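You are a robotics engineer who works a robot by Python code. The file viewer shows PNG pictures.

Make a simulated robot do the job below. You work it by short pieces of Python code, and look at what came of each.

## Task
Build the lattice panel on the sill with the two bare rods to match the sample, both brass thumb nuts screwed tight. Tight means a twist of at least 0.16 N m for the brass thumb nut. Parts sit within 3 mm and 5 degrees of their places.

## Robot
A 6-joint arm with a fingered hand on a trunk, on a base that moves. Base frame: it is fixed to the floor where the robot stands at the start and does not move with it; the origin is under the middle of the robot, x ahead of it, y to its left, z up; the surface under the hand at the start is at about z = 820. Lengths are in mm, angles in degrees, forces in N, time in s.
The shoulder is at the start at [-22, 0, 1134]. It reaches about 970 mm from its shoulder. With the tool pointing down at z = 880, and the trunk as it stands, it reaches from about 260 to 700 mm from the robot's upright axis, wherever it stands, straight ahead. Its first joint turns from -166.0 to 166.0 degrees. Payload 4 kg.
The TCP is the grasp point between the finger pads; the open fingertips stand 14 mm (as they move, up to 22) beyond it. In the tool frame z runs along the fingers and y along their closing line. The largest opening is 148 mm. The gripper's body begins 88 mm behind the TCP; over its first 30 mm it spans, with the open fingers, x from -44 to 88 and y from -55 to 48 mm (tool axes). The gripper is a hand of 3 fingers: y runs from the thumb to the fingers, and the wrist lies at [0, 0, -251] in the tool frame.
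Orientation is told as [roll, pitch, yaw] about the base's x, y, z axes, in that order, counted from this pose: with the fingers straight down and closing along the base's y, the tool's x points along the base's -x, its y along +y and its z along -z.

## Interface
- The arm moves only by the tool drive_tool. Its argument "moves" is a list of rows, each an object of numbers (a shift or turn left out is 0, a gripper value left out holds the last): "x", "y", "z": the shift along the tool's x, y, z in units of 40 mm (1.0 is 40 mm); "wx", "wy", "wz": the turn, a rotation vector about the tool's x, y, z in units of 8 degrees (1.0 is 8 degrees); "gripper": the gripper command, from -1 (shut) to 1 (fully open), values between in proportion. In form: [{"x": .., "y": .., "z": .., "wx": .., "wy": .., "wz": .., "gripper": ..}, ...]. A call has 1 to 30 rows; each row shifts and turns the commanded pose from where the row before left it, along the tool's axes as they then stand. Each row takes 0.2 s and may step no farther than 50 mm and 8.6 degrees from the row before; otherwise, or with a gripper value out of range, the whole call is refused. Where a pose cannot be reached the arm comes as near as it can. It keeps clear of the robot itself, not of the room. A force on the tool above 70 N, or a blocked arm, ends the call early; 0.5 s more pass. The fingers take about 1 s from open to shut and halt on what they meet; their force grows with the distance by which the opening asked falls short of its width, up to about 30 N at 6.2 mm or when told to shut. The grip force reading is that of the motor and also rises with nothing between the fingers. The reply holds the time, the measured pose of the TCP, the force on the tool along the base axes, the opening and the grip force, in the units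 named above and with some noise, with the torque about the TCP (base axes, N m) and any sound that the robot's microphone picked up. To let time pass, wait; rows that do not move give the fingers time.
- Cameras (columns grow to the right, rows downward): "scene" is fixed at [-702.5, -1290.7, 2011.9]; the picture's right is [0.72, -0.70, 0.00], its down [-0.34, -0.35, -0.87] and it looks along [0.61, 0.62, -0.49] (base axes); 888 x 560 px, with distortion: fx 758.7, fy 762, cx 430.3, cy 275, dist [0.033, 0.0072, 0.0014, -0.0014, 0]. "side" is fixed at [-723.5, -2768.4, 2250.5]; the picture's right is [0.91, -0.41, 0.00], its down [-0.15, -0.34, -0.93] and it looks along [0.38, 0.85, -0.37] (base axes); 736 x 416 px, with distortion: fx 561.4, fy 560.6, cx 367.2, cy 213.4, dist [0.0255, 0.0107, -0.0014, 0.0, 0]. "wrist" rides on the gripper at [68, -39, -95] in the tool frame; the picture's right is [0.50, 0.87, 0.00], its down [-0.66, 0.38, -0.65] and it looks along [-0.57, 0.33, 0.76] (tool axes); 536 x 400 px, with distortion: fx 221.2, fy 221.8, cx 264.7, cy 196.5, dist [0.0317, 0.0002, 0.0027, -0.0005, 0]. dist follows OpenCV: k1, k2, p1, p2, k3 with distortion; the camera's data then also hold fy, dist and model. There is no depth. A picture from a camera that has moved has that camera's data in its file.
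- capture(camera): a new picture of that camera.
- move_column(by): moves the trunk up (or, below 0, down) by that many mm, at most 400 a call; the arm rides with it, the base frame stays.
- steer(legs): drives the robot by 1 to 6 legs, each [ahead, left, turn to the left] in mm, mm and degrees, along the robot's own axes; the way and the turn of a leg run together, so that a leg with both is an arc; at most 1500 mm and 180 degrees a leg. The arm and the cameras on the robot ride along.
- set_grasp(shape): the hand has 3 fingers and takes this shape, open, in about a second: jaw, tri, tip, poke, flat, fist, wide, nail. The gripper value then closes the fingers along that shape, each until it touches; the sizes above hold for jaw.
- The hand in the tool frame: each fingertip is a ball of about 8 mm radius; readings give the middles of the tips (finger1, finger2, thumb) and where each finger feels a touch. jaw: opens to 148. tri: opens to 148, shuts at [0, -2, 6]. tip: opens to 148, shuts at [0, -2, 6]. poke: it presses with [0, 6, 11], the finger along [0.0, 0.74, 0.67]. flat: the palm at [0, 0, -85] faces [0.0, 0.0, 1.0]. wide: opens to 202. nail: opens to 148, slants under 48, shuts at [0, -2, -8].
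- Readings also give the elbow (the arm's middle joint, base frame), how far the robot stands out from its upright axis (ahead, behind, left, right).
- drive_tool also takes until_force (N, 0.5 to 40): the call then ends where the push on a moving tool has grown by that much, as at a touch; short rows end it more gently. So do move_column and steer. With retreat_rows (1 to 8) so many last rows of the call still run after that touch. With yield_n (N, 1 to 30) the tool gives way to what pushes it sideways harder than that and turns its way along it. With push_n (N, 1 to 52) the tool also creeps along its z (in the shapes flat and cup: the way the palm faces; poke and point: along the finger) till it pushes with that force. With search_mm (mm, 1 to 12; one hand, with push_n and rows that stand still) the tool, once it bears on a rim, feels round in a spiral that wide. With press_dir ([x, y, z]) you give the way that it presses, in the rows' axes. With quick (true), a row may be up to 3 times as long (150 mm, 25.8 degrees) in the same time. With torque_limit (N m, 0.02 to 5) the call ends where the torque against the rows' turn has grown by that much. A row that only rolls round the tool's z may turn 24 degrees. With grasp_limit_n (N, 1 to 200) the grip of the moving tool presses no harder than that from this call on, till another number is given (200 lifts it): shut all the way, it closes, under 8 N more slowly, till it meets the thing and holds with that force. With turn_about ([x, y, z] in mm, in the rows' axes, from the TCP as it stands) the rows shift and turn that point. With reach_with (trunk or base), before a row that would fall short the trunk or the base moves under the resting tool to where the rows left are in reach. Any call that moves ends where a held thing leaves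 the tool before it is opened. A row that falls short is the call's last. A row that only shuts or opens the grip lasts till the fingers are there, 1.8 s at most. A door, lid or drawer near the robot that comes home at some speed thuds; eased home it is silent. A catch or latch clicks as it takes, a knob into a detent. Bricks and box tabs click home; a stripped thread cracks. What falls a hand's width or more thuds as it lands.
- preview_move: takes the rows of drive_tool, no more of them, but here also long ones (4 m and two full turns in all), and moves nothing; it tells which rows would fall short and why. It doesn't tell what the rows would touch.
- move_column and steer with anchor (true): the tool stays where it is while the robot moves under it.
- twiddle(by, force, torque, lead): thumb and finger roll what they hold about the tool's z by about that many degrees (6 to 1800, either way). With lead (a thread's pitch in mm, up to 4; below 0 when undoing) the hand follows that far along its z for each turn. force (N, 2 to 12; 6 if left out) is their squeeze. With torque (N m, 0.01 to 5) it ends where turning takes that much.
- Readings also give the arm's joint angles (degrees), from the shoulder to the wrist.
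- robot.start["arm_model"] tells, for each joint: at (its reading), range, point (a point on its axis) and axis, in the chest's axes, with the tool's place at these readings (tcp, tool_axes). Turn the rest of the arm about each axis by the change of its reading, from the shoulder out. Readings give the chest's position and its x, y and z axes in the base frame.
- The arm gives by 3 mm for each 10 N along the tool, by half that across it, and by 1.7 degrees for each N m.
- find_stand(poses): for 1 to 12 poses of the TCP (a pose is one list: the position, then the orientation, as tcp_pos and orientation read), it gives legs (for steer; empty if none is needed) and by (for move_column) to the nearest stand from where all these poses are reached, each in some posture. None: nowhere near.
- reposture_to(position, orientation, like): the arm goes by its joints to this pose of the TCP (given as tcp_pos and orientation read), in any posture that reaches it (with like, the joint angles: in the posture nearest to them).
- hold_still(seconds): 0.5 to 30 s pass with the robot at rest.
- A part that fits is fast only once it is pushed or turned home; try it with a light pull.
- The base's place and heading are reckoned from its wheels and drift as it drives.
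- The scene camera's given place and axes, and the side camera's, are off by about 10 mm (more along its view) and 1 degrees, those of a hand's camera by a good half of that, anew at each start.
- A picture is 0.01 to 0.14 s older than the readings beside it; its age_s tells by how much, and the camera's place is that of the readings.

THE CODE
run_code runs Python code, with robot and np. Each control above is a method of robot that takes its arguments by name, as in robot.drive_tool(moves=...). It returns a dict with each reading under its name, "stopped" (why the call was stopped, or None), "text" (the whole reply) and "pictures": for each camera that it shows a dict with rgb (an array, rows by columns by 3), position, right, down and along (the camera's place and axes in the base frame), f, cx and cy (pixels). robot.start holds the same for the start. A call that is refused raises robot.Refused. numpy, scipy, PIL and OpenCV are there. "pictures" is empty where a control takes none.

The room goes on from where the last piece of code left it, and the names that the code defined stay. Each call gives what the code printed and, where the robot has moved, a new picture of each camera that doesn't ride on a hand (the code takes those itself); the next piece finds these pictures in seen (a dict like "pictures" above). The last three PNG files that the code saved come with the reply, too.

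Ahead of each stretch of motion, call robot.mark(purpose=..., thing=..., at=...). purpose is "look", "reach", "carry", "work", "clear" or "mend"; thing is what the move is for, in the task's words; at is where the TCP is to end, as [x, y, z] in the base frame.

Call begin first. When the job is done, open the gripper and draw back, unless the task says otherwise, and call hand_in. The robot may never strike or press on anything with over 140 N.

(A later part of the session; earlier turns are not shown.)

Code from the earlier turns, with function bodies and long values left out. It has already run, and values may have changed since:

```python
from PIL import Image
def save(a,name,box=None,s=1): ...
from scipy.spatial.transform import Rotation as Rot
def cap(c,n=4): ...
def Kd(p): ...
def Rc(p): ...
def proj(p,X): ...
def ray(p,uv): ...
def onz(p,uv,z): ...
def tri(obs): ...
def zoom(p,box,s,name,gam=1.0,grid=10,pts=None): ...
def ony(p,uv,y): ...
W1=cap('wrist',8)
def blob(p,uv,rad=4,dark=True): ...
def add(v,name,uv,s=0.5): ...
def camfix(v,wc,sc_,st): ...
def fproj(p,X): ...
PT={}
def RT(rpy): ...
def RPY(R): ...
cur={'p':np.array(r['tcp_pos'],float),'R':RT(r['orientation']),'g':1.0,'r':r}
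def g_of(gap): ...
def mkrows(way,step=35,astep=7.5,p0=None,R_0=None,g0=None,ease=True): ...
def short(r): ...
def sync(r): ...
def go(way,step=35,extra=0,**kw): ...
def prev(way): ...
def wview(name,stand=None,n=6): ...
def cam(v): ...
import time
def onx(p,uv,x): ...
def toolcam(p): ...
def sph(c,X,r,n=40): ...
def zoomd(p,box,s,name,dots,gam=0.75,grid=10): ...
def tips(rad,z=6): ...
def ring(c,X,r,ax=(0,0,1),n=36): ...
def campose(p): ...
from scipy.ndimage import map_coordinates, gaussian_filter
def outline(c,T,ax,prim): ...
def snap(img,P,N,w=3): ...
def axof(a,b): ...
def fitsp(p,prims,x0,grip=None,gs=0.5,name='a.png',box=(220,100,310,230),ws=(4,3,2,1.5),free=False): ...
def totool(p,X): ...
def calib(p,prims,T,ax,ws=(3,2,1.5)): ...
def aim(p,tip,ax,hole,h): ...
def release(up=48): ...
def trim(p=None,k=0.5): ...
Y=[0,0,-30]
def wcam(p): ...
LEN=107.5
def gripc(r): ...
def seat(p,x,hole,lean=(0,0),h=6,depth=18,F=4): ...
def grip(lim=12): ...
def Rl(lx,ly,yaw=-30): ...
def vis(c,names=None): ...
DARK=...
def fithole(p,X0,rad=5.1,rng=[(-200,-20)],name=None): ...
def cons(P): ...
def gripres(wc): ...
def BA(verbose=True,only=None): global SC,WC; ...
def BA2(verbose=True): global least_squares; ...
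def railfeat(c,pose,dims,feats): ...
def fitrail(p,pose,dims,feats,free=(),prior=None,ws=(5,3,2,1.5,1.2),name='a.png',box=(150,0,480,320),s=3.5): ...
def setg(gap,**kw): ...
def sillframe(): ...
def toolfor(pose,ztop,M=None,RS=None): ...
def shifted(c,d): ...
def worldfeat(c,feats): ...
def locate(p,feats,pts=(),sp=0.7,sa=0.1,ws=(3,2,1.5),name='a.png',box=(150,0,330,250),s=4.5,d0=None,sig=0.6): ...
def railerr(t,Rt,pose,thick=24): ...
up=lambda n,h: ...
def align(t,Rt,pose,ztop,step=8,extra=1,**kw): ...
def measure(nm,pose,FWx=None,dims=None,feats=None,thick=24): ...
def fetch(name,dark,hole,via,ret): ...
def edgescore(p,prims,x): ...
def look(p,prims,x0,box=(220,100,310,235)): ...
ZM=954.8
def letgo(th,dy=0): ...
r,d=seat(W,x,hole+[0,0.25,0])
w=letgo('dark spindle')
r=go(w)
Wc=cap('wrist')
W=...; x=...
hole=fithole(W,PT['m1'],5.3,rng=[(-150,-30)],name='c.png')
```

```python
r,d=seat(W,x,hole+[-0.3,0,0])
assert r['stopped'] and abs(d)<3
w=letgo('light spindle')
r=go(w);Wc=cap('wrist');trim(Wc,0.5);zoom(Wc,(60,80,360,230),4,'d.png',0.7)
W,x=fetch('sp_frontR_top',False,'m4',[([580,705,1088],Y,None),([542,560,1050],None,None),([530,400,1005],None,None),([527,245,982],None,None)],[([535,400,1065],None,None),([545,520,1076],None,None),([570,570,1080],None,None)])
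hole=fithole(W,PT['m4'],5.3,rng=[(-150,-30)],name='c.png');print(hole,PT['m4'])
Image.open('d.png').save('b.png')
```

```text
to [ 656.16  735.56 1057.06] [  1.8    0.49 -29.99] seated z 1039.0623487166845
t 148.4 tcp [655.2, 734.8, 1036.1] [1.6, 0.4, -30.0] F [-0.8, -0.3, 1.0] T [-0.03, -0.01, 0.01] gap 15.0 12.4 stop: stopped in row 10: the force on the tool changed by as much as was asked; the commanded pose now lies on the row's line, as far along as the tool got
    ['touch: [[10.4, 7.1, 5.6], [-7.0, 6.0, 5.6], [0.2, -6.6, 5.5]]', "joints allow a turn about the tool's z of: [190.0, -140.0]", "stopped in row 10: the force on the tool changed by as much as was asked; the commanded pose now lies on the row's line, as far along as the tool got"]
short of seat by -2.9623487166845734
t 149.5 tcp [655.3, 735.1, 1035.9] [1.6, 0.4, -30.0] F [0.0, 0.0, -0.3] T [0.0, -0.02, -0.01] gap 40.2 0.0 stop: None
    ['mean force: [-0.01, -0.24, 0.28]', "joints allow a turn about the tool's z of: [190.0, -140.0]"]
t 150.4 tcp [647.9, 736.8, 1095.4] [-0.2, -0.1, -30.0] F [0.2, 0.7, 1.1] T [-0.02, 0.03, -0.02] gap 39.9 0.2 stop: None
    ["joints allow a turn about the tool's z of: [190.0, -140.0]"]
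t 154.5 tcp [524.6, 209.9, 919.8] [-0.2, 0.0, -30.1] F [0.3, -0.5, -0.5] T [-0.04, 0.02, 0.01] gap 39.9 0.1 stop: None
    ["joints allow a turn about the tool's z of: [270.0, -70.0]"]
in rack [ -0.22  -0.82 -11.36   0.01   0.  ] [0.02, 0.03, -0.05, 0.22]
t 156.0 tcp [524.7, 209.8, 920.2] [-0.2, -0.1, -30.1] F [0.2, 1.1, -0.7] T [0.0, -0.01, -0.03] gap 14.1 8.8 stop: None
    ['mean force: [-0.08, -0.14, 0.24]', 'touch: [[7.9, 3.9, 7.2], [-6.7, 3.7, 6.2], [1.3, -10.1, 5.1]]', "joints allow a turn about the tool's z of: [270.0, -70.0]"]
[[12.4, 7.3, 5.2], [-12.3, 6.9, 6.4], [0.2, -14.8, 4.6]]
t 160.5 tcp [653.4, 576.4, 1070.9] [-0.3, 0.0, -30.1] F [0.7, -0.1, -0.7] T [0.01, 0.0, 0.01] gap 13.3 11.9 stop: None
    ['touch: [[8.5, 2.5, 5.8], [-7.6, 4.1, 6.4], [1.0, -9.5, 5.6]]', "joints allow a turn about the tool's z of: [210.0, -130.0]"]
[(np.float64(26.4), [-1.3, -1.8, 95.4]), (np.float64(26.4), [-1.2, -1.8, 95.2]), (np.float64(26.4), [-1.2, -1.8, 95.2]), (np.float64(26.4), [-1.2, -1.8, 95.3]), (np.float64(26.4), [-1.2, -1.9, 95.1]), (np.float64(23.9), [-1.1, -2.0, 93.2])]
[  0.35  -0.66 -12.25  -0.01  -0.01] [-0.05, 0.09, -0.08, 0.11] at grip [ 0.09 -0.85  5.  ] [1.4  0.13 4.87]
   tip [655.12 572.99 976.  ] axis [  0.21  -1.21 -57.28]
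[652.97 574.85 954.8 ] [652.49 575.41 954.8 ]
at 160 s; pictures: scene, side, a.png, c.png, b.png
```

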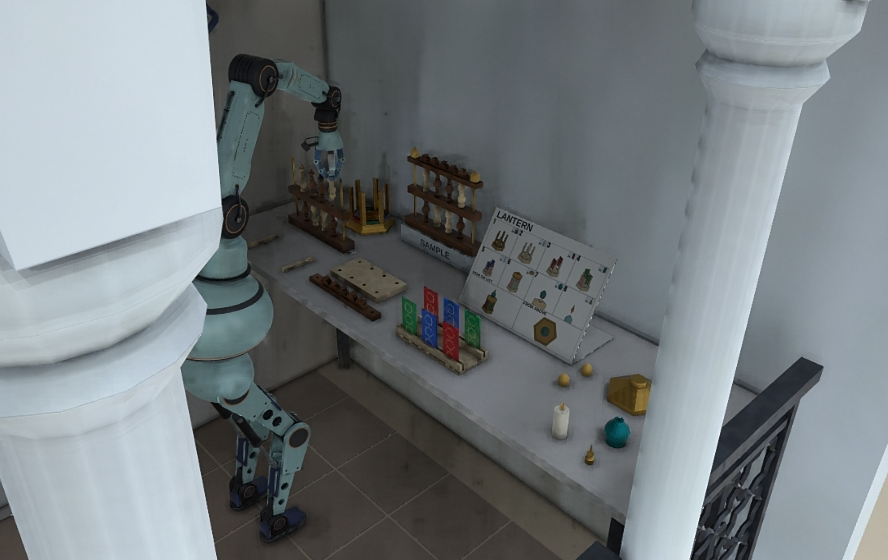

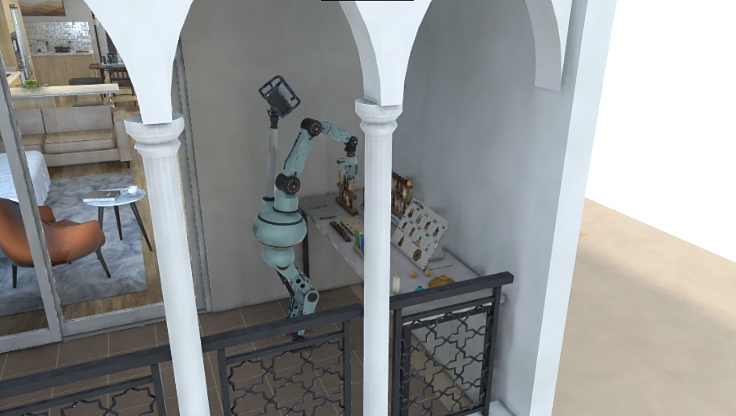

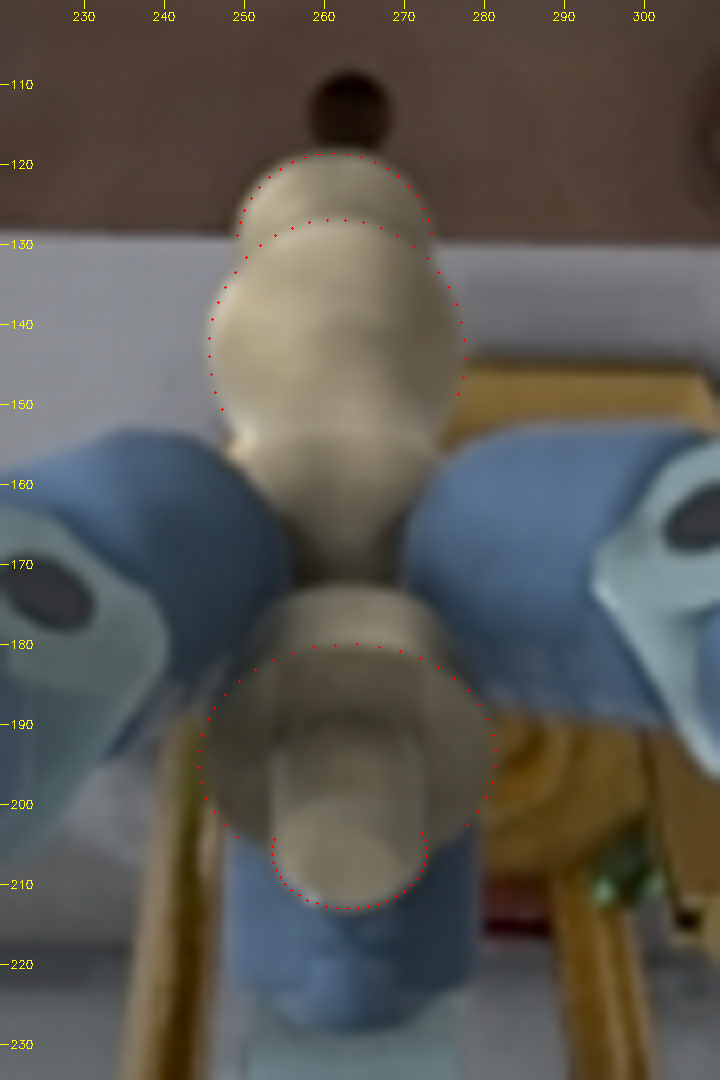

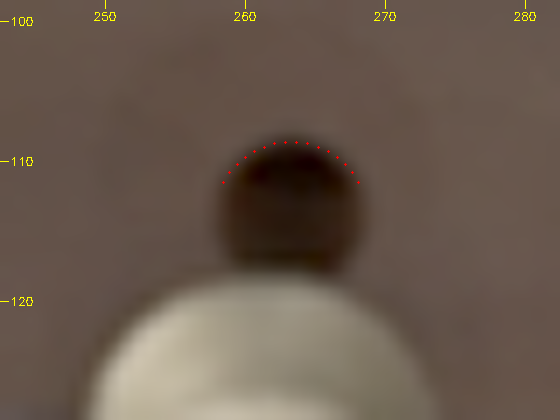

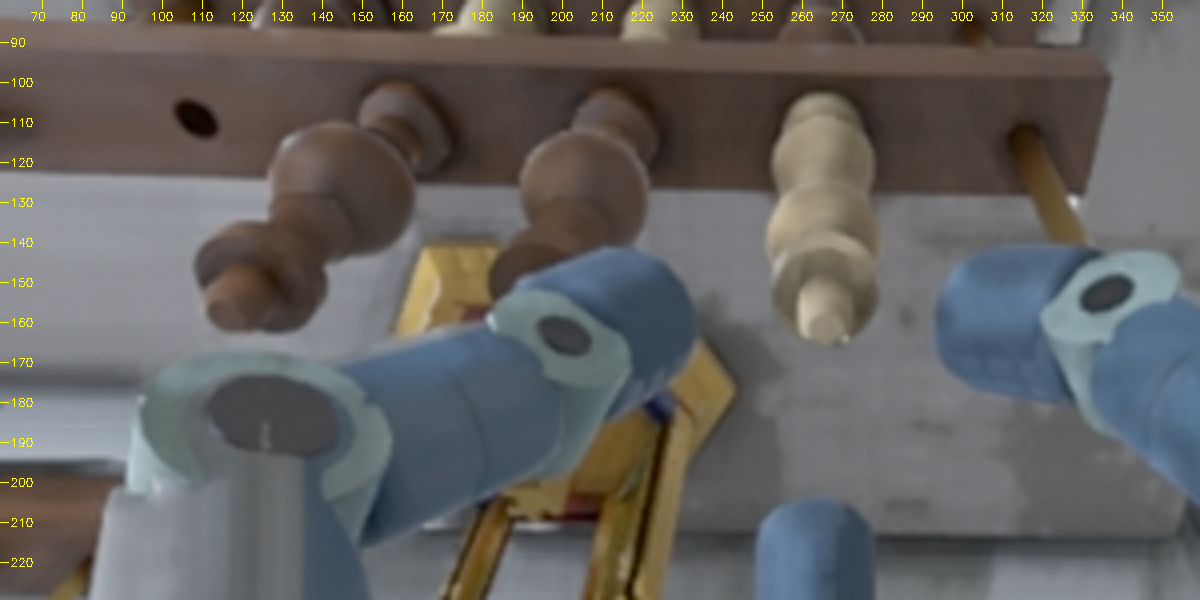

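```python
r,d=seat(W,x,hole+[-0.2,0,0])
assert r['stopped'] and abs(d)<3.5
w=letgo('light spindle',dy=3)
r=go(w);WX=wview('WX');trim(WX,0.6);zoom(WX,(130,70,536,240),3.2,'b.png',0.7)
C=(PT['toprail_holeL']+PT['toprail_holeR'])/2;d=PT['toprail_holeL']-PT['toprail_holeR'];yawT=np.degrees(np.arctan2(d[1],d[0]))-180;print(C,yawT)
robot.mark(purpose='reach',thing='top rail',at=[C[0]+6,C[1],845])
r=go([([570,560,1085],[0,0,-42],None),([490,400,1020],[0,0,-72],g_of(60)),([C[0]+6,C[1]+10,950],[0,0,yawT],g_of(70),36),([C[0]+6,C[1],915],None,None,20)],step=44)
time.sleep(0.4)
WY=wview('WY');trim(WY,0.5);zoom(WY,(130,0,420,300),4,'a.png',0.7,grid=20)
zoom(W1,(130,240,230,310),10,'c.png',0.6)
```

```text
to [ 650.99  576.25 1057.63] [  0.94   0.79 -29.99] seated z 1039.629215590075
t 163.3 tcp [653.1, 576.4, 1036.3] [0.7, 0.6, -30.0] F [0.9, -0.2, 0.2] T [-0.01, -0.03, 0.0] gap 13.8 12.0 stop: stopped in row 10: the force on the tool changed by as much as was asked; the commanded pose now lies on the row's line, as far along as the tool got
    ['touch: [[8.1, 2.6, 5.6], [-7.3, 3.8, 5.6], [1.0, -9.7, 5.2]]', "joints allow a turn about the tool's z of: [210.0, -130.0]", "stopped in row 10: the force on the tool changed by as much as was asked; the commanded pose now lies on the row's line, as far along as the tool got"]
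short of seat by -3.329215590075137
t 164.4 tcp [653.2, 576.5, 1036.1] [0.7, 0.5, -30.0] F [-0.1, -0.2, 0.9] T [-0.05, 0.02, 0.01] gap 41.5 0.1 stop: None
    ['mean force: [0.14, -0.3, 0.49]', "joints allow a turn about the tool's z of: [210.0, -130.0]"]
t 165.3 tcp [645.7, 580.0, 1094.5] [0.0, -0.1, -30.0] F [0.8, 0.1, -0.4] T [0.02, 0.01, 0.0] gap 41.5 0.1 stop: None
    ["joints allow a turn about the tool's z of: [210.0, -130.0]"]
[452.26 273.7  831.65] -91.0688005496286
t 168.3 tcp [458.0, 273.5, 919.9] [0.1, -0.1, -91.2] F [0.2, 0.1, 0.2] T [-0.01, 0.0, -0.03] gap 69.7 0.1 stop: None
    ["joints allow a turn about the tool's z of: [210.0, -130.0]"]
at 168 s; pictures: scene, side, b.png, a.png, c.png
```

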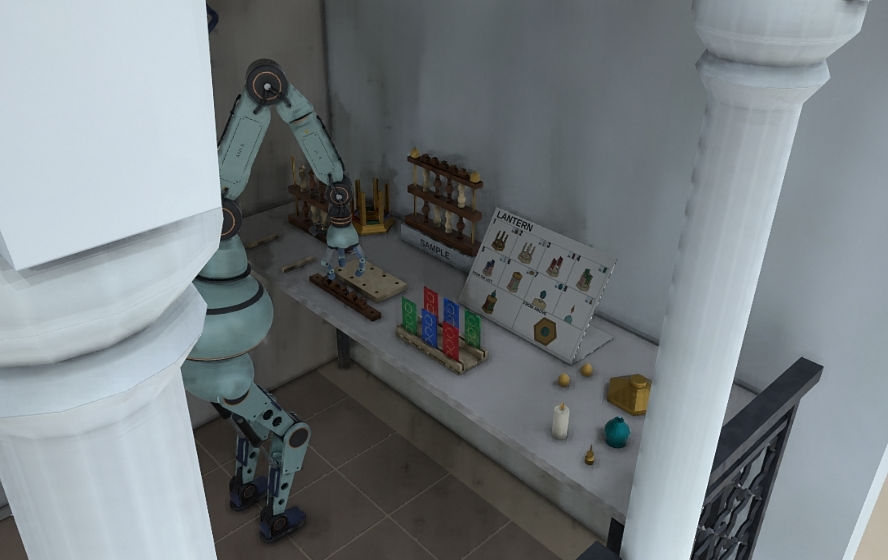

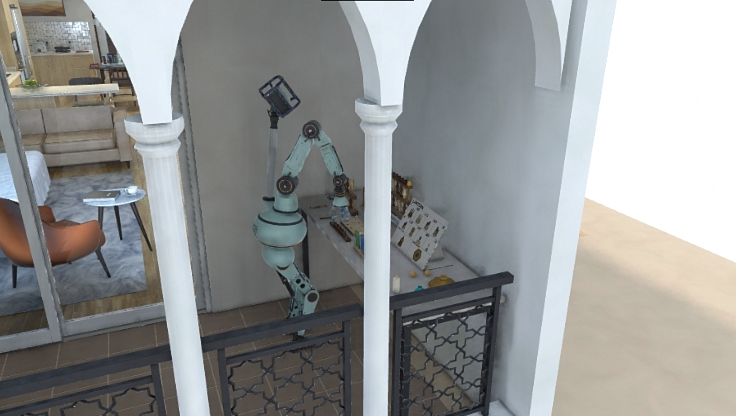

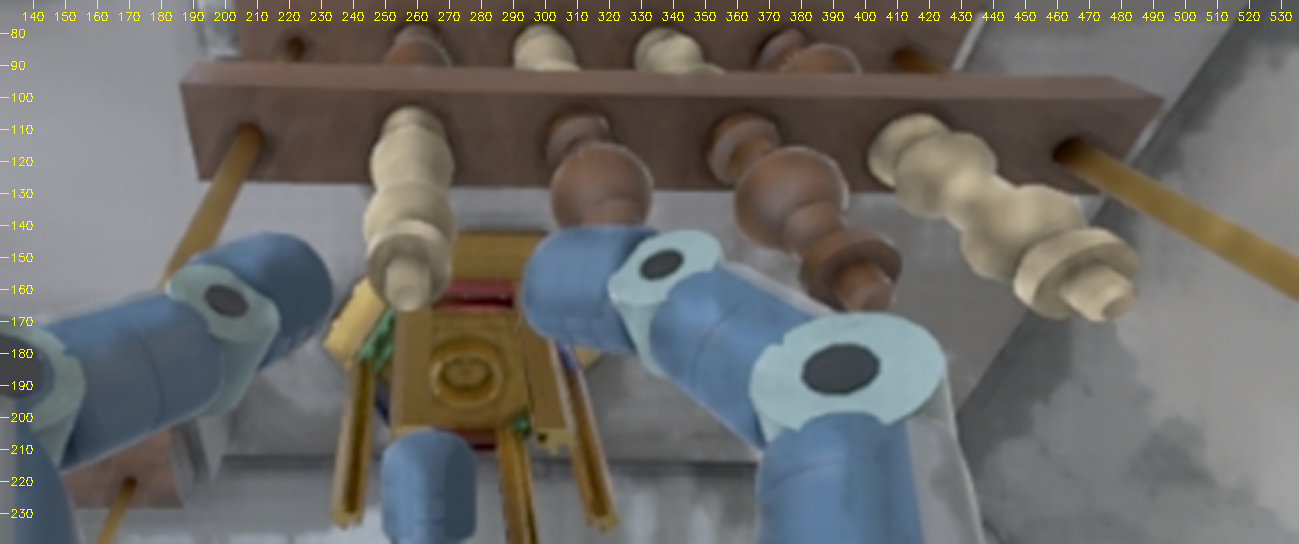

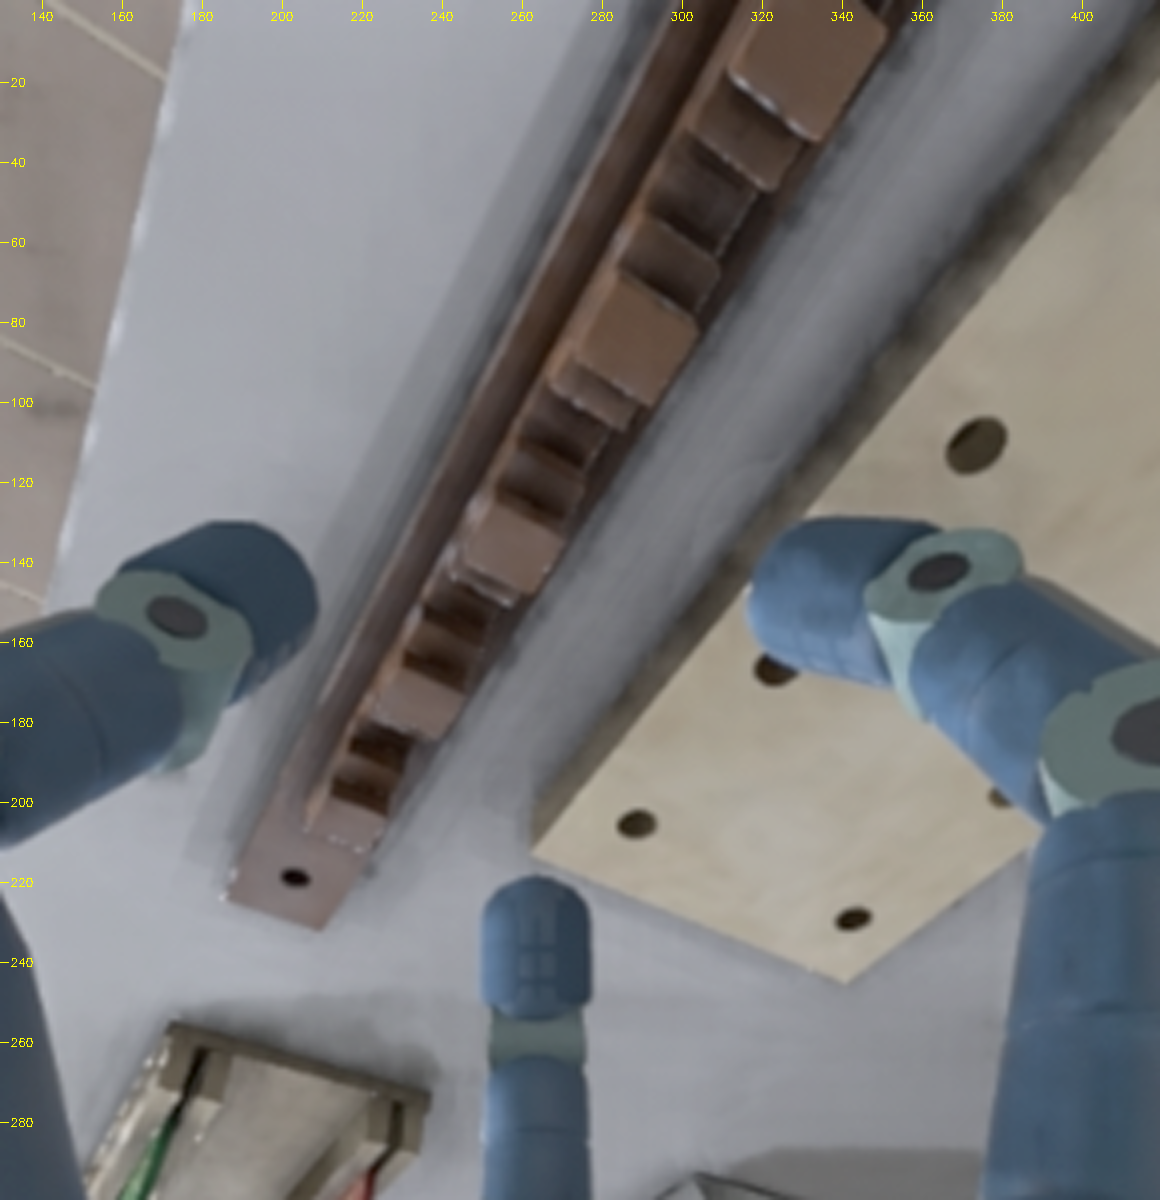

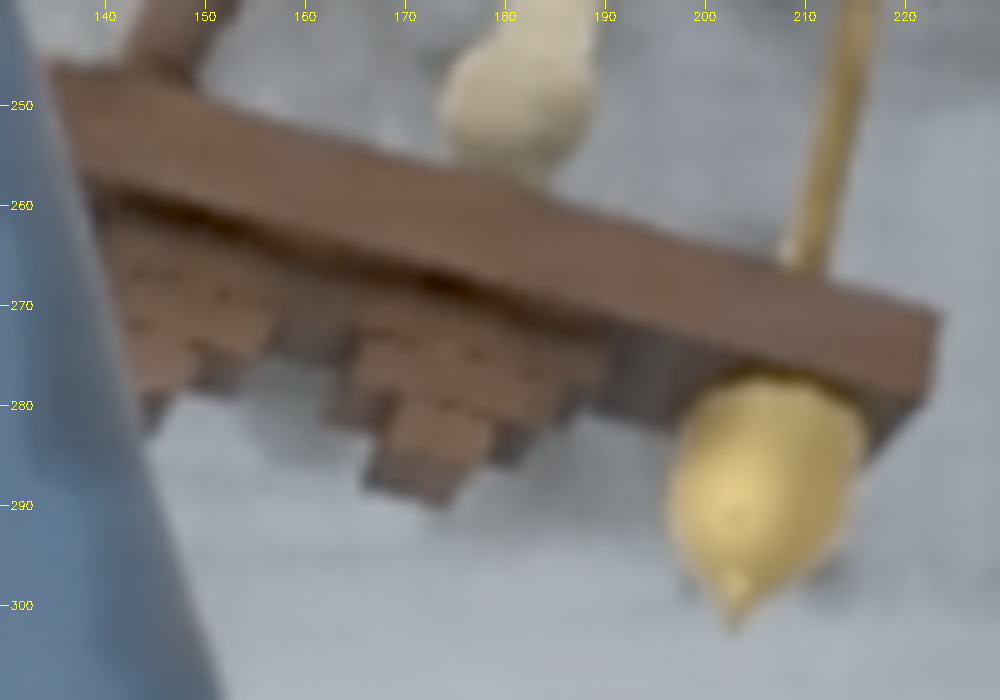

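```python
WY=wview('WY');print(campose(WY)[0],RPY(campose(WY)[1]),cur['p'],cur['r']['joint angles'],cur['r']['chest position'])
c1=cam('W1');xs=PT['smp_rodL'][0]
print('rail front',onx(c1,[(223.7,271),(222.3,279.7),(180,258.3),(178.5,266.3)],xs-16))
print('crest',onx(c1,[(190.3,273.5),(189.3,278.5),(185.5,277.8),(184.5,282),(179,280.5),(177.5,285.7),(168,283.5),(169.3,278.7),(164.3,277.7),(165.5,273.2),(158,271.3),(156.8,275.3)],xs-9))
c=wcam(WY)
for z in (853,857,861):
    print(z,onz(c,[(311.5,18),(334,35),(351,11),(287,68.5),(274.5,89),(292.5,101.5),(304.5,81.5),(256,124.5),(245.5,139),(261,149),(270.5,133.5)],z)[:,:2].round(1).tolist())
print(onz(c,[(203.3,219),(185.5,224),(209.5,232),(296,2),(228,135)],831.6))
zoom(WY,(225,0,365,170),7,'a.png',0.6)
S2=cap('scene',8);zoom(S2,(400,140,490,195),14,'b.png',0.6)
```

```text
[457.08 272.41 918.66] [  0.18  -0.11 -91.19] [457.9  273.33 917.14] [30.3, 13.2, 0.0, 138.3, 9.3, 22.4, -37.7] [145.9, 436.1, 1137.3]
rail front [[ 850.52  425.83 1102.5 ]
 [ 850.52  425.67 1117.73]
 [ 850.52  352.75 1101.57]
 [ 850.52  354.35 1114.85]]
crest [[ 857.52  375.34 1117.29]
 [ 857.52  375.89 1125.32]
 [ 857.52  370.15 1125.69]
 [ 857.52  370.45 1132.23]
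 [ 857.52  362.18 1131.98]
 [ 857.52  362.34 1139.83]
 [ 857.52  348.81 1139.83]
 [ 857.52  348.32 1132.73]
 [ 857.52  341.33 1133.  ]
 [ 857.52  340.73 1126.18]
 [ 857.52  330.09 1126.09]
 [ 857.52  330.6  1132.14]]
853 [[445.0, 350.9], [461.2, 351.1], [462.4, 363.6], [446.3, 323.5], [445.4, 309.2], [460.6, 308.3], [460.6, 322.8], [445.8, 281.2], [443.9, 266.8], [458.8, 264.9], [458.9, 280.3]]
857 [[444.3, 350.7], [460.1, 350.9], [461.3, 363.1], [445.5, 324.0], [444.7, 310.1], [459.6, 309.2], [459.5, 323.3], [445.1, 282.8], [443.3, 268.7], [457.8, 266.9], [457.9, 281.8]]
861 [[443.6, 350.6], [459.0, 350.7], [460.2, 362.7], [444.8, 324.5], [444.0, 311.0], [458.5, 310.1], [458.4, 323.8], [444.4, 284.4], [442.6, 270.6], [456.7, 268.9], [456.9, 283.4]]
[[448.12 138.97 831.6 ]
 [432.07 120.37 831.6 ]
 [462.75 119.73 831.6 ]
 [435.73 353.2  831.6 ]
 [432.36 252.54 831.6 ]]
at 168 s; pictures: a.png, b.png
```

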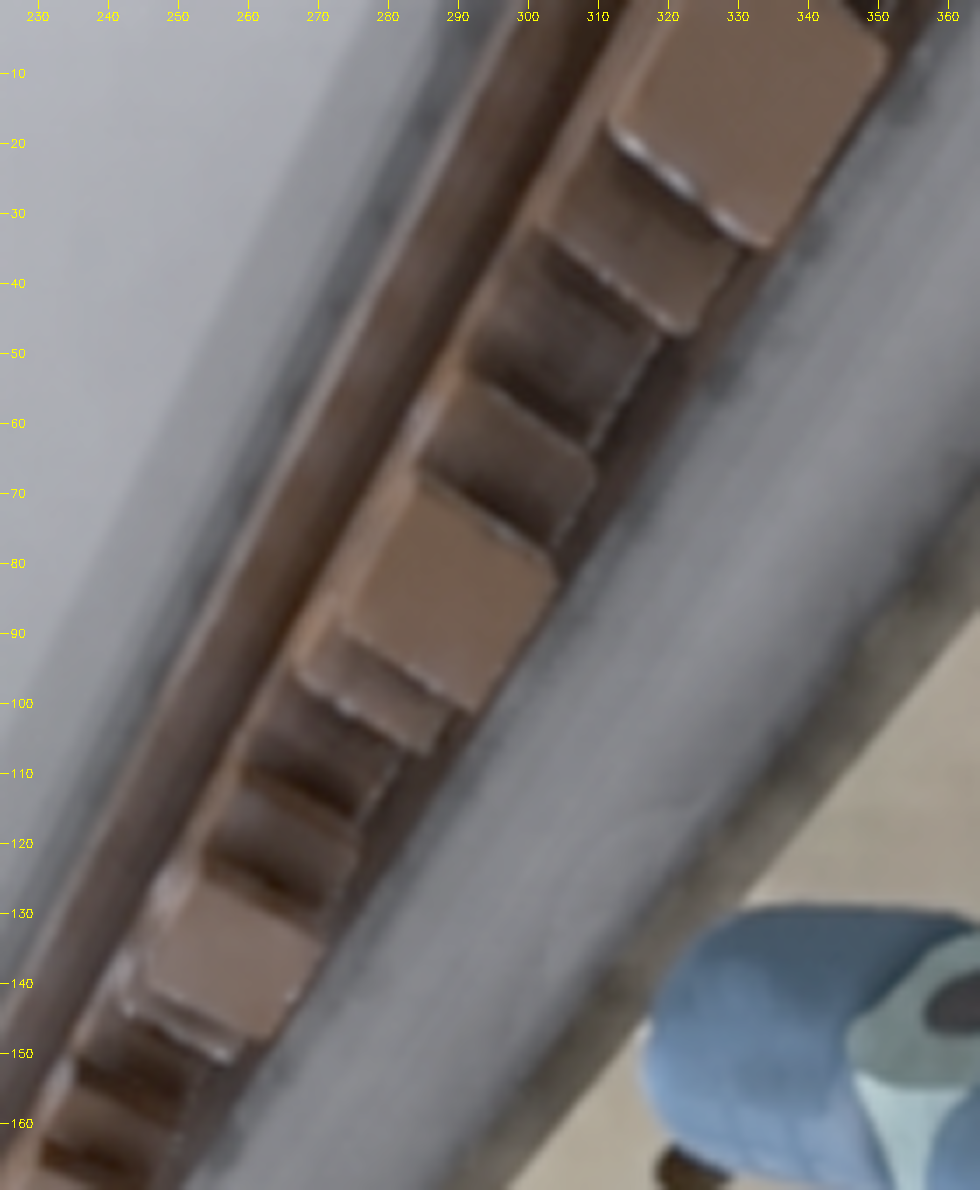

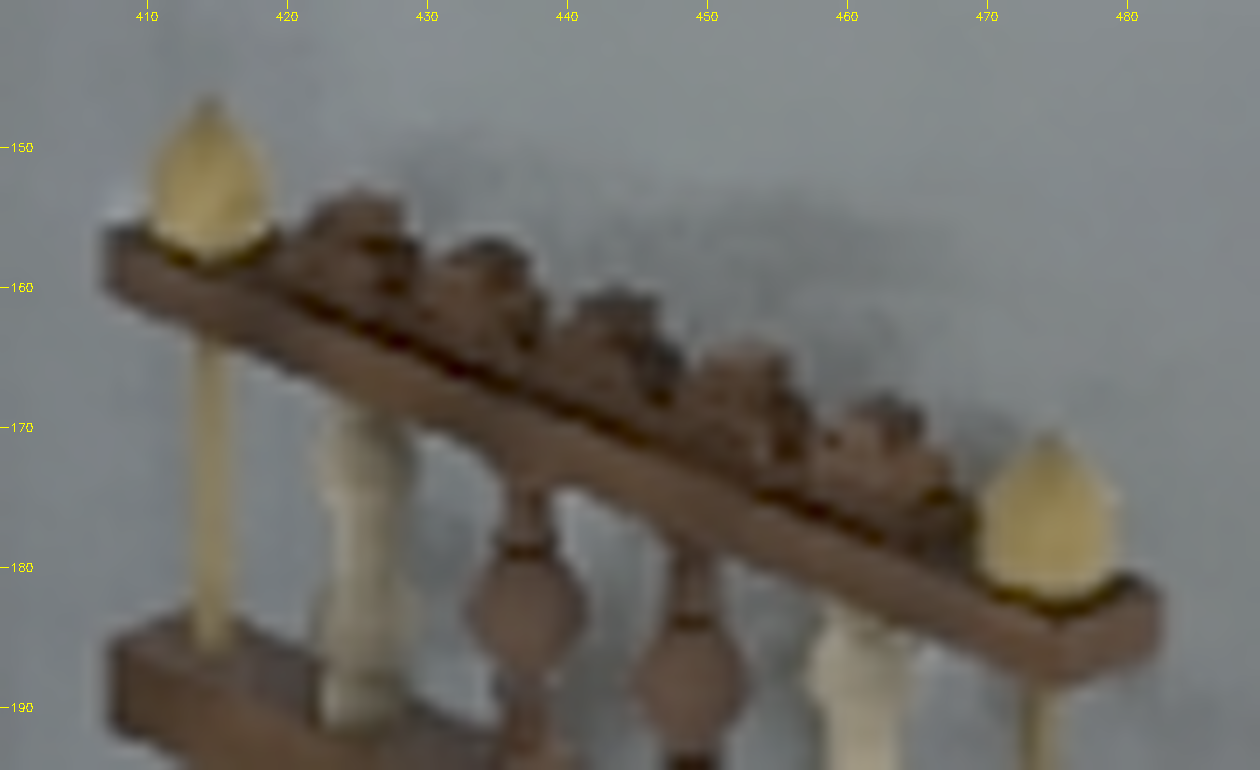

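```python
_rf=railfeat
def railfeat(c,pose,dims,feats):
    R=Rot.from_rotvec(np.radians(pose[3:6])).as_matrix();Ps=[];Ns=[]
    for f in feats:
        if f[0] in 'hle':
            P,N=_rf(c,pose,dims,[f]);Ps+=P;Ns+=N;continue
        x0=f[1]*dims['mp'];z=-dims['mh']
        if f[0]=='mx':   # edge of a merlon top across the rail; side +-1
            ys=np.linspace(-5,5,6);A=np.c_[0*ys+x0+f[2]*dims['ml']/2,ys,0*ys+z];B=A+[0,.1,0]
        else:            # edge along the rail
            xs=np.linspace(-4.5,4.5,6);A=np.c_[xs+x0,0*xs+f[2]*dims['cw']/2,0*xs+z];B=A+[.1,0,0]
        P=fproj(c,A@R.T+pose[:3]);t=fproj(c,B@R.T+pose[:3])-P;t/=np.linalg.norm(t,axis=1)[:,None]
        Ps.append(P);Ns.append(np.c_[t[:,1],-t[:,0]])
    return Ps,Ns
DT=dict(p=54,ri=5.3,re=4.3,w=32,t=14.5,L=310,mp=42,mh=23,ml=14,cw=16)
FT=[('h',-2.5),('e',-1),('l',-1,0,-150,75),('l',1,0,-152,-125),('l',1,0,20,85)]+[('mx',k,s) for k in (1,0,-1) for s in (1,-1)]+[('mx',2,-1),('mx',-2,1)]+[('my',k,1) for k in (2,1,0,-1,-2)]
t,R=campose(WY);ctr=totool(WY,C);rv=np.degrees(Rot.from_matrix(R.T@RT([0,0,yawT])).as_rotvec());print(ctr,rv)
poseY,DT=fitrail(WY,np.r_[ctr+[0,-1,0],rv],DT,FT,free=('mp','mh','ml','cw','re'),prior=lambda x:[(x[3]-rv[0])/0.1,(x[4]-rv[1])/0.1,(x[2]-ctr[2])/0.8],box=(170,0,370,245),s=5,ws=(3,2,1.5,1.2))
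print(t+R@poseY[:3],RPY(R@Rot.from_rotvec(np.radians(poseY[3:])).as_matrix()))
```

```text
[ 1.36 -5.12 86.99] [ 0.18  0.11 -0.12]
pose [ 1.5  -5.88 87.86  0.19 -0.21  0.07] sd [0.79 0.09 0.49 0.1  0.19 0.05] {'mp': np.float64(42.06), 'mh': np.float64(24.61), 'ml': np.float64(14.87), 'cw': np.float64(15.8), 're': np.float64(4.05)}
[(('h', -2.5), 0.0, 0.1), (('e', -1), -0.02, 0.06), (('l', -1, 0), -0.0, 0.22), (('l', 1, 0), -0.03, 0.15), (('l', 1, 0), 0.01, 0.25), (('mx', 1, 1), -0.54, 0.1), (('mx', 1, -1), -0.32, 0.15), (('mx', 0, 1), 0.52, 0.07), (('mx', 0, -1), -0.33, 0.1), (('mx', -1, 1), 0.19, 0.0), (('mx', -1, -1), 0.35, 0.61), (('mx', 2, -1), 0.34, 0.09), (('mx', -2, 1), -0.02, 0.09), (('my', 2, 1), -0.07, 0.0), (('my', 1, 1), 0.2, 0.64), (('my', 0, 1), -0.09, 0.55), (('my', -1, 1), 0.03, 0.67), (('my', -2, 1), 1.02, 0.07)]
[451.49 273.85 830.78] [ -0.01  -0.33 -91.26]
at 168 s; pictures: a.png
```

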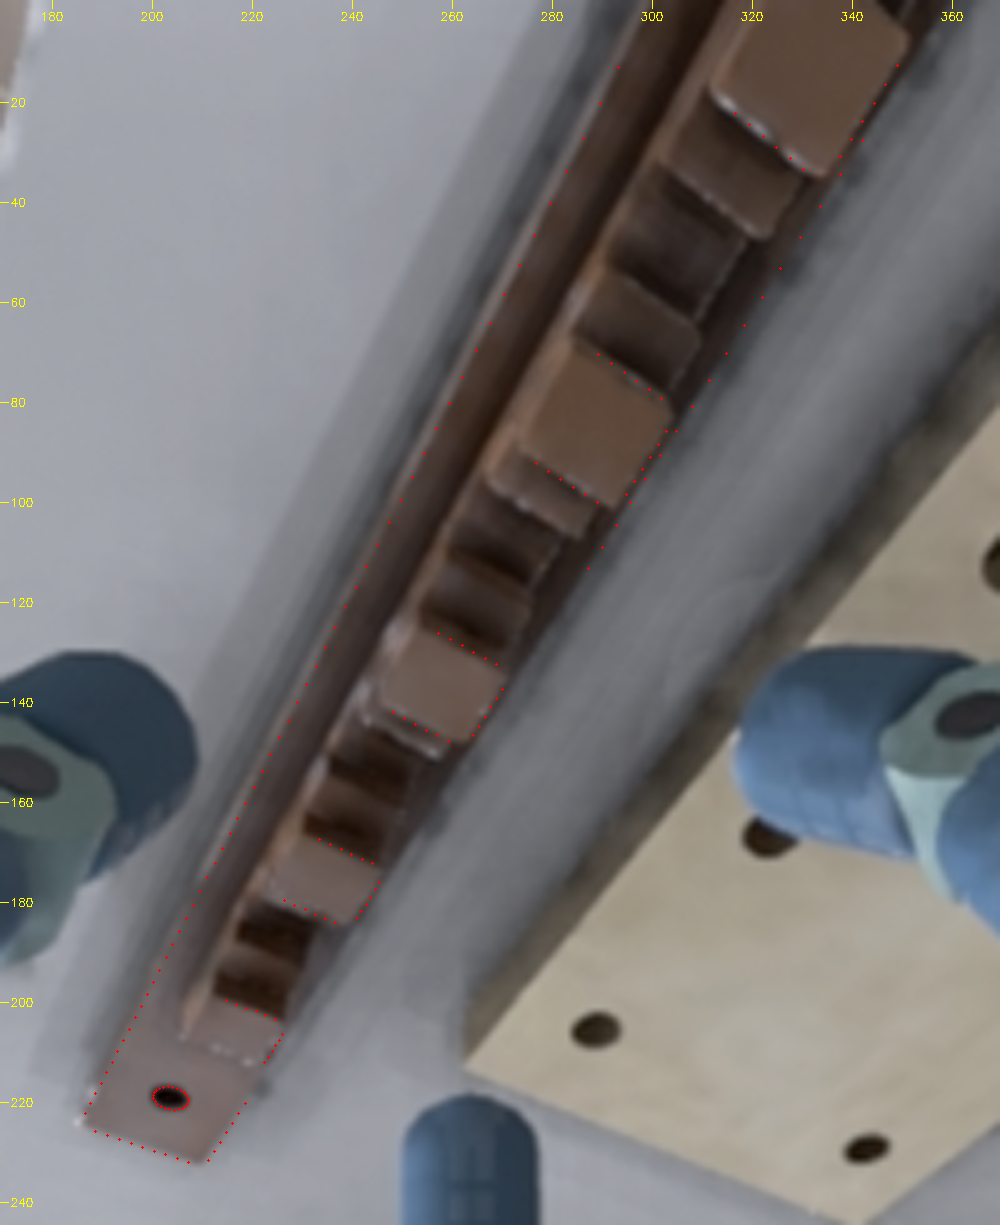

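```python
cur['p']=np.array([457.5,273.0,919.3]);cur['R']=RT([0.13,-0.1,-91.2])
YT=[0,0,-91.2]
robot.mark(purpose='reach',thing='top rail',at=[456.2,273.8,850.5])
r=go([([456.2,273.8,880],YT,g_of(42),14),([456.2,273.8,862],None,None,9)]);print(r['fingertips'])
r=go([([456.2,273.8,850.5],None,None,4)],until_force=3);print(r['fingertips'])
WZ=wview('WZ');t,R=campose(WZ);print(t,RPY(R))
FT2=[('h',-2.5),('e',-1),('l',-1,0,-135,-20),('l',-1,0,25,85),('l',1,0,-152,-125)]+[('mx',k,s) for k in (1,0,-1) for s in (1,-1)]+[('mx',2,-1),('mx',-2,1)]+[('my',k,1) for k in (1,0,-1,-2)]
poseZ,_=fitrail(WZ,np.r_[totool(WZ,[451.5,273.8,831]),0,0,0],DT,FT2,box=(150,0,420,300),s=4,ws=(5,3,2,1.5,1.2))
```

```text
t 169.8 tcp [455.8, 274.5, 860.5] [0.0, -0.1, -91.1] F [0.0, -0.2, 0.0] T [0.0, 0.01, 0.0] gap 42.1 0.0 stop: None
    ["joints allow a turn about the tool's z of: [220.0, -130.0]"]
[[24.1, 15.1, 4.6], [-24.0, 13.0, 5.4], [0.3, -28.2, 5.2]]
t 171.2 tcp [457.6, 274.1, 850.0] [0.0, -0.1, -91.2] F [-0.5, -0.1, 0.7] T [0.05, -0.03, -0.04] gap 42.9 0.1 stop: stopped in row 3: the force on the tool changed by as much as was asked; the commanded pose now lies on the row's line, as far along as the tool got
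    ['touch: [[25.8, 10.5, 14.9], -, -]', "joints allow a turn about the tool's z of: [220.0, -130.0]", "stopped in row 3: the force on the tool changed by as much as was asked; the commanded pose now lies on the row's line, as far along as the tool got"]
[[25.2, 14.4, 5.4], [-25.1, 13.9, 6.1], [-0.1, -28.9, 6.0]]
[457.05 273.39 851.47] [ -0.01  -0.15 -91.13]
pose [ 0.14 -4.29 20.53 -1.69 -0.29  0.3 ] sd [0.05 0.05 0.11 0.24 0.05 0.03] {}
[(('h', -2.5), 0.12, 0.35), (('e', -1), -0.25, 0.16), (('l', -1, 0), -0.04, 0.37), (('l', -1, 0), -0.03, 0.12), (('l', 1, 0), 0.01, 0.18), (('mx', 1, 1), -0.98, 0.0), (('mx', 1, -1), -0.42, 0.14), (('mx', 0, 1), 0.72, 0.1), (('mx', 0, -1), 0.22, 0.4), (('mx', -1, 1), 0.22, 0.11), (('mx', -1, -1), -0.32, 0.15), (('mx', 2, -1), 0.22, 0.12), (('mx', -2, 1), -0.02, 0.13), (('my', 1, 1), 0.42, 0.46), (('my', 0, 1), 0.08, 0.44), (('my', -1, 1), -0.2, 0.12), (('my', -2, 1), -0.16, 0.08)]
at 171 s; pictures: scene, side, a.png
```

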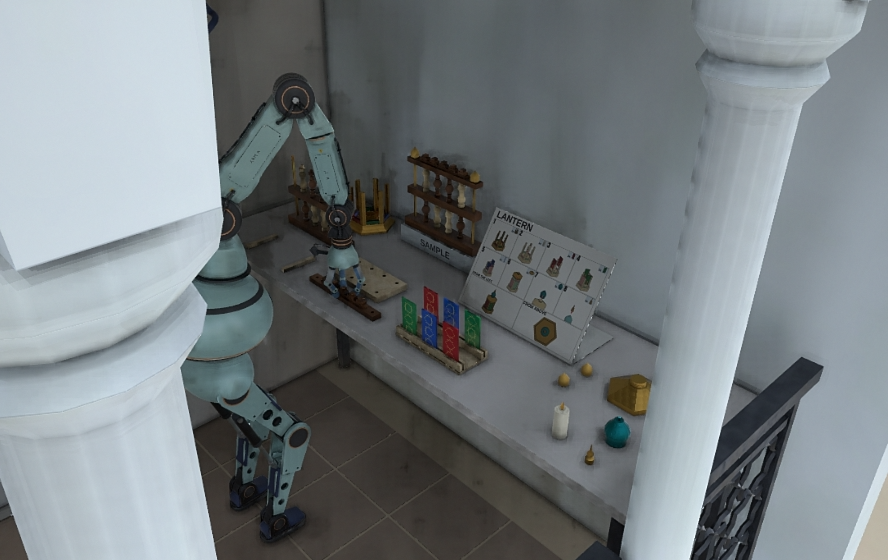

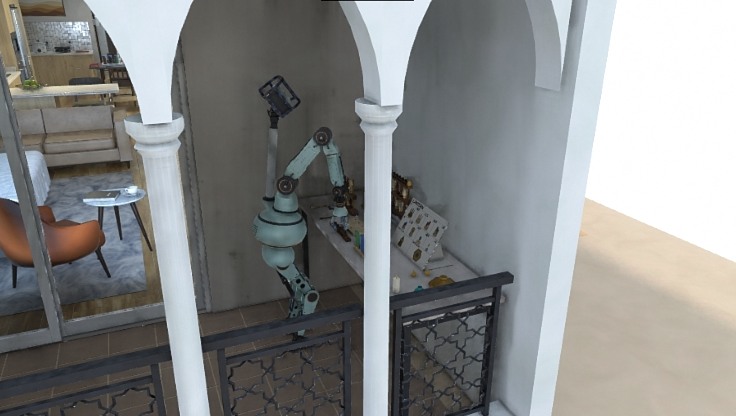

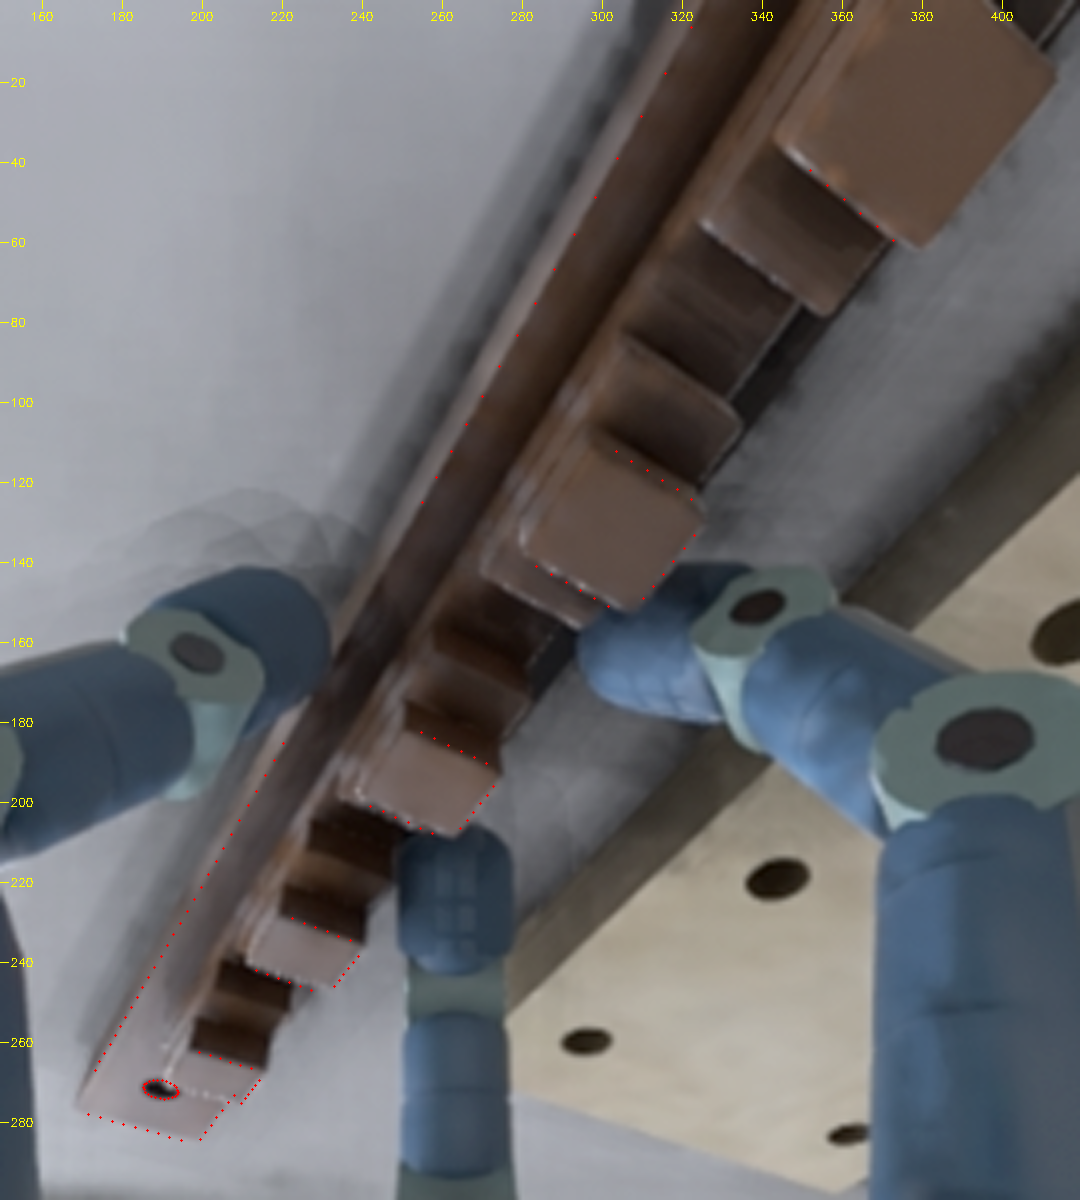

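```python
WZ=wview('WZ');t,R=campose(WZ);rv=np.degrees(Rot.from_matrix(R.T@RT([0,0,-91.2])).as_rotvec());print(rv)
FT2=[('h',-2.5),('e',-1),('l',-1,0,-135,-20),('l',-1,0,25,85),('l',1,0,-152,-135)]+[('mx',k,-1) for k in (2,1,0,-1)]+[('mx',k,1) for k in (1,0,-1,-2)]+[('my',k,1) for k in (2,1,0,-1,-2)]
poseZ,DT2=fitrail(WZ,np.r_[poseZ[:3],rv],DT,FT2,free=('mh','ml','cw'),prior=lambda x:[(x[3]-rv[0])/0.05,(x[4]-rv[1])/0.1],box=(150,0,420,300),s=4,ws=(3,2,1.5,1.2),name='b.png')
cur['p']=np.array([456.8,273.8,850.5]);cur['R']=RT([0,-0.1,-91.15])
r=setg(14,grasp_limit_n=10)
time.sleep(0.3)
W10=wview('W10')
FT3=[('h',-2.5),('e',-1),('l',-1,0,-135,-25),('l',-1,0,25,85),('l',1,0,-152,-135)]+[('mx',k,-1) for k in (2,1,0,-1)]+[('mx',k,1) for k in (1,0,-1,-2)]+[('my',k,1) for k in (2,1,-1,-2)]
pose10,_=fitrail(W10,poseZ,DT2,FT3,box=(150,0,420,300),s=4,ws=(5,3,2,1.5,1.2))
```

```text
[-0.01  0.15  0.07]
pose [-0.21 -4.48 19.79 -0.01  0.08  0.19] sd [0.06 0.06 0.24 0.05 0.08 0.03] {'mh': np.float64(23.62), 'ml': np.float64(13.98), 'cw': np.float64(15.15)}
[(('h', -2.5), 0.12, 0.35), (('e', -1), -0.27, 0.08), (('l', -1, 0), -0.05, 0.38), (('l', -1, 0), -0.02, 0.09), (('l', 1, 0), 0.2, 0.08), (('mx', 2, -1), 0.1, 0.15), (('mx', 1, -1), -0.42, 0.1), (('mx', 0, -1), 0.31, 0.48), (('mx', -1, -1), 0.13, 0.09), (('mx', 1, 1), 0.08, 0.21), (('mx', 0, 1), -0.15, 0.09), (('mx', -1, 1), 0.0, 0.0), (('mx', -2, 1), 0.07, 0.09), (('my', 2, 1), -0.03, 0.14), (('my', 1, 1), 0.42, 0.43), (('my', 0, 1), 0.07, 0.44), (('my', -1, 1), -0.19, 0.07), (('my', -2, 1), -0.05, 0.07)]
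t 172.3 tcp [457.3, 274.1, 849.7] [-0.1, -0.1, -91.1] F [0.4, -0.6, 1.3] T [0.01, 0.04, 0.02] gap 21.8 10.2 stop: None
    ['mean force: [0.24, -0.31, 1.02]', 'touch: [[7.2, 3.0, 3.0], [-7.8, 3.1, 3.5], [0.3, -14.6, 5.8]]', "joints allow a turn about the tool's z of: [220.0, -130.0]"]
[[7.9, 8.6, 2.1], [-8.6, 8.2, 3.5], [-0.2, -19.6, 4.8]]
pose [-0.13 -5.13 18.72 -3.17  0.06  0.14] sd [0.05 0.05 0.09 0.2  0.05 0.03] {}
[(('h', -2.5), 0.18, 0.4), (('e', -1), -0.39, 0.24), (('l', -1, 0), 0.08, 0.53), (('l', -1, 0), -0.06, 0.11), (('l', 1, 0), 0.07, 0.1), (('mx', 2, -1), 0.11, 0.09), (('mx', 1, -1), -0.49, 0.19), (('mx', 0, -1), 0.48, 0.56), (('mx', -1, -1), 0.13, 0.15), (('mx', 1, 1), 0.01, 0.16), (('mx', 0, 1), -0.12, 0.09), (('mx', -1, 1), -0.03, 0.07), (('mx', -2, 1), 0.09, 0.1), (('my', 2, 1), 0.2, 0.16), (('my', 1, 1), -0.08, 0.09), (('my', -1, 1), -0.09, 0.09), (('my', -2, 1), -0.19, 0.07)]
at 172 s; pictures: scene, side, b.png, a.png
```

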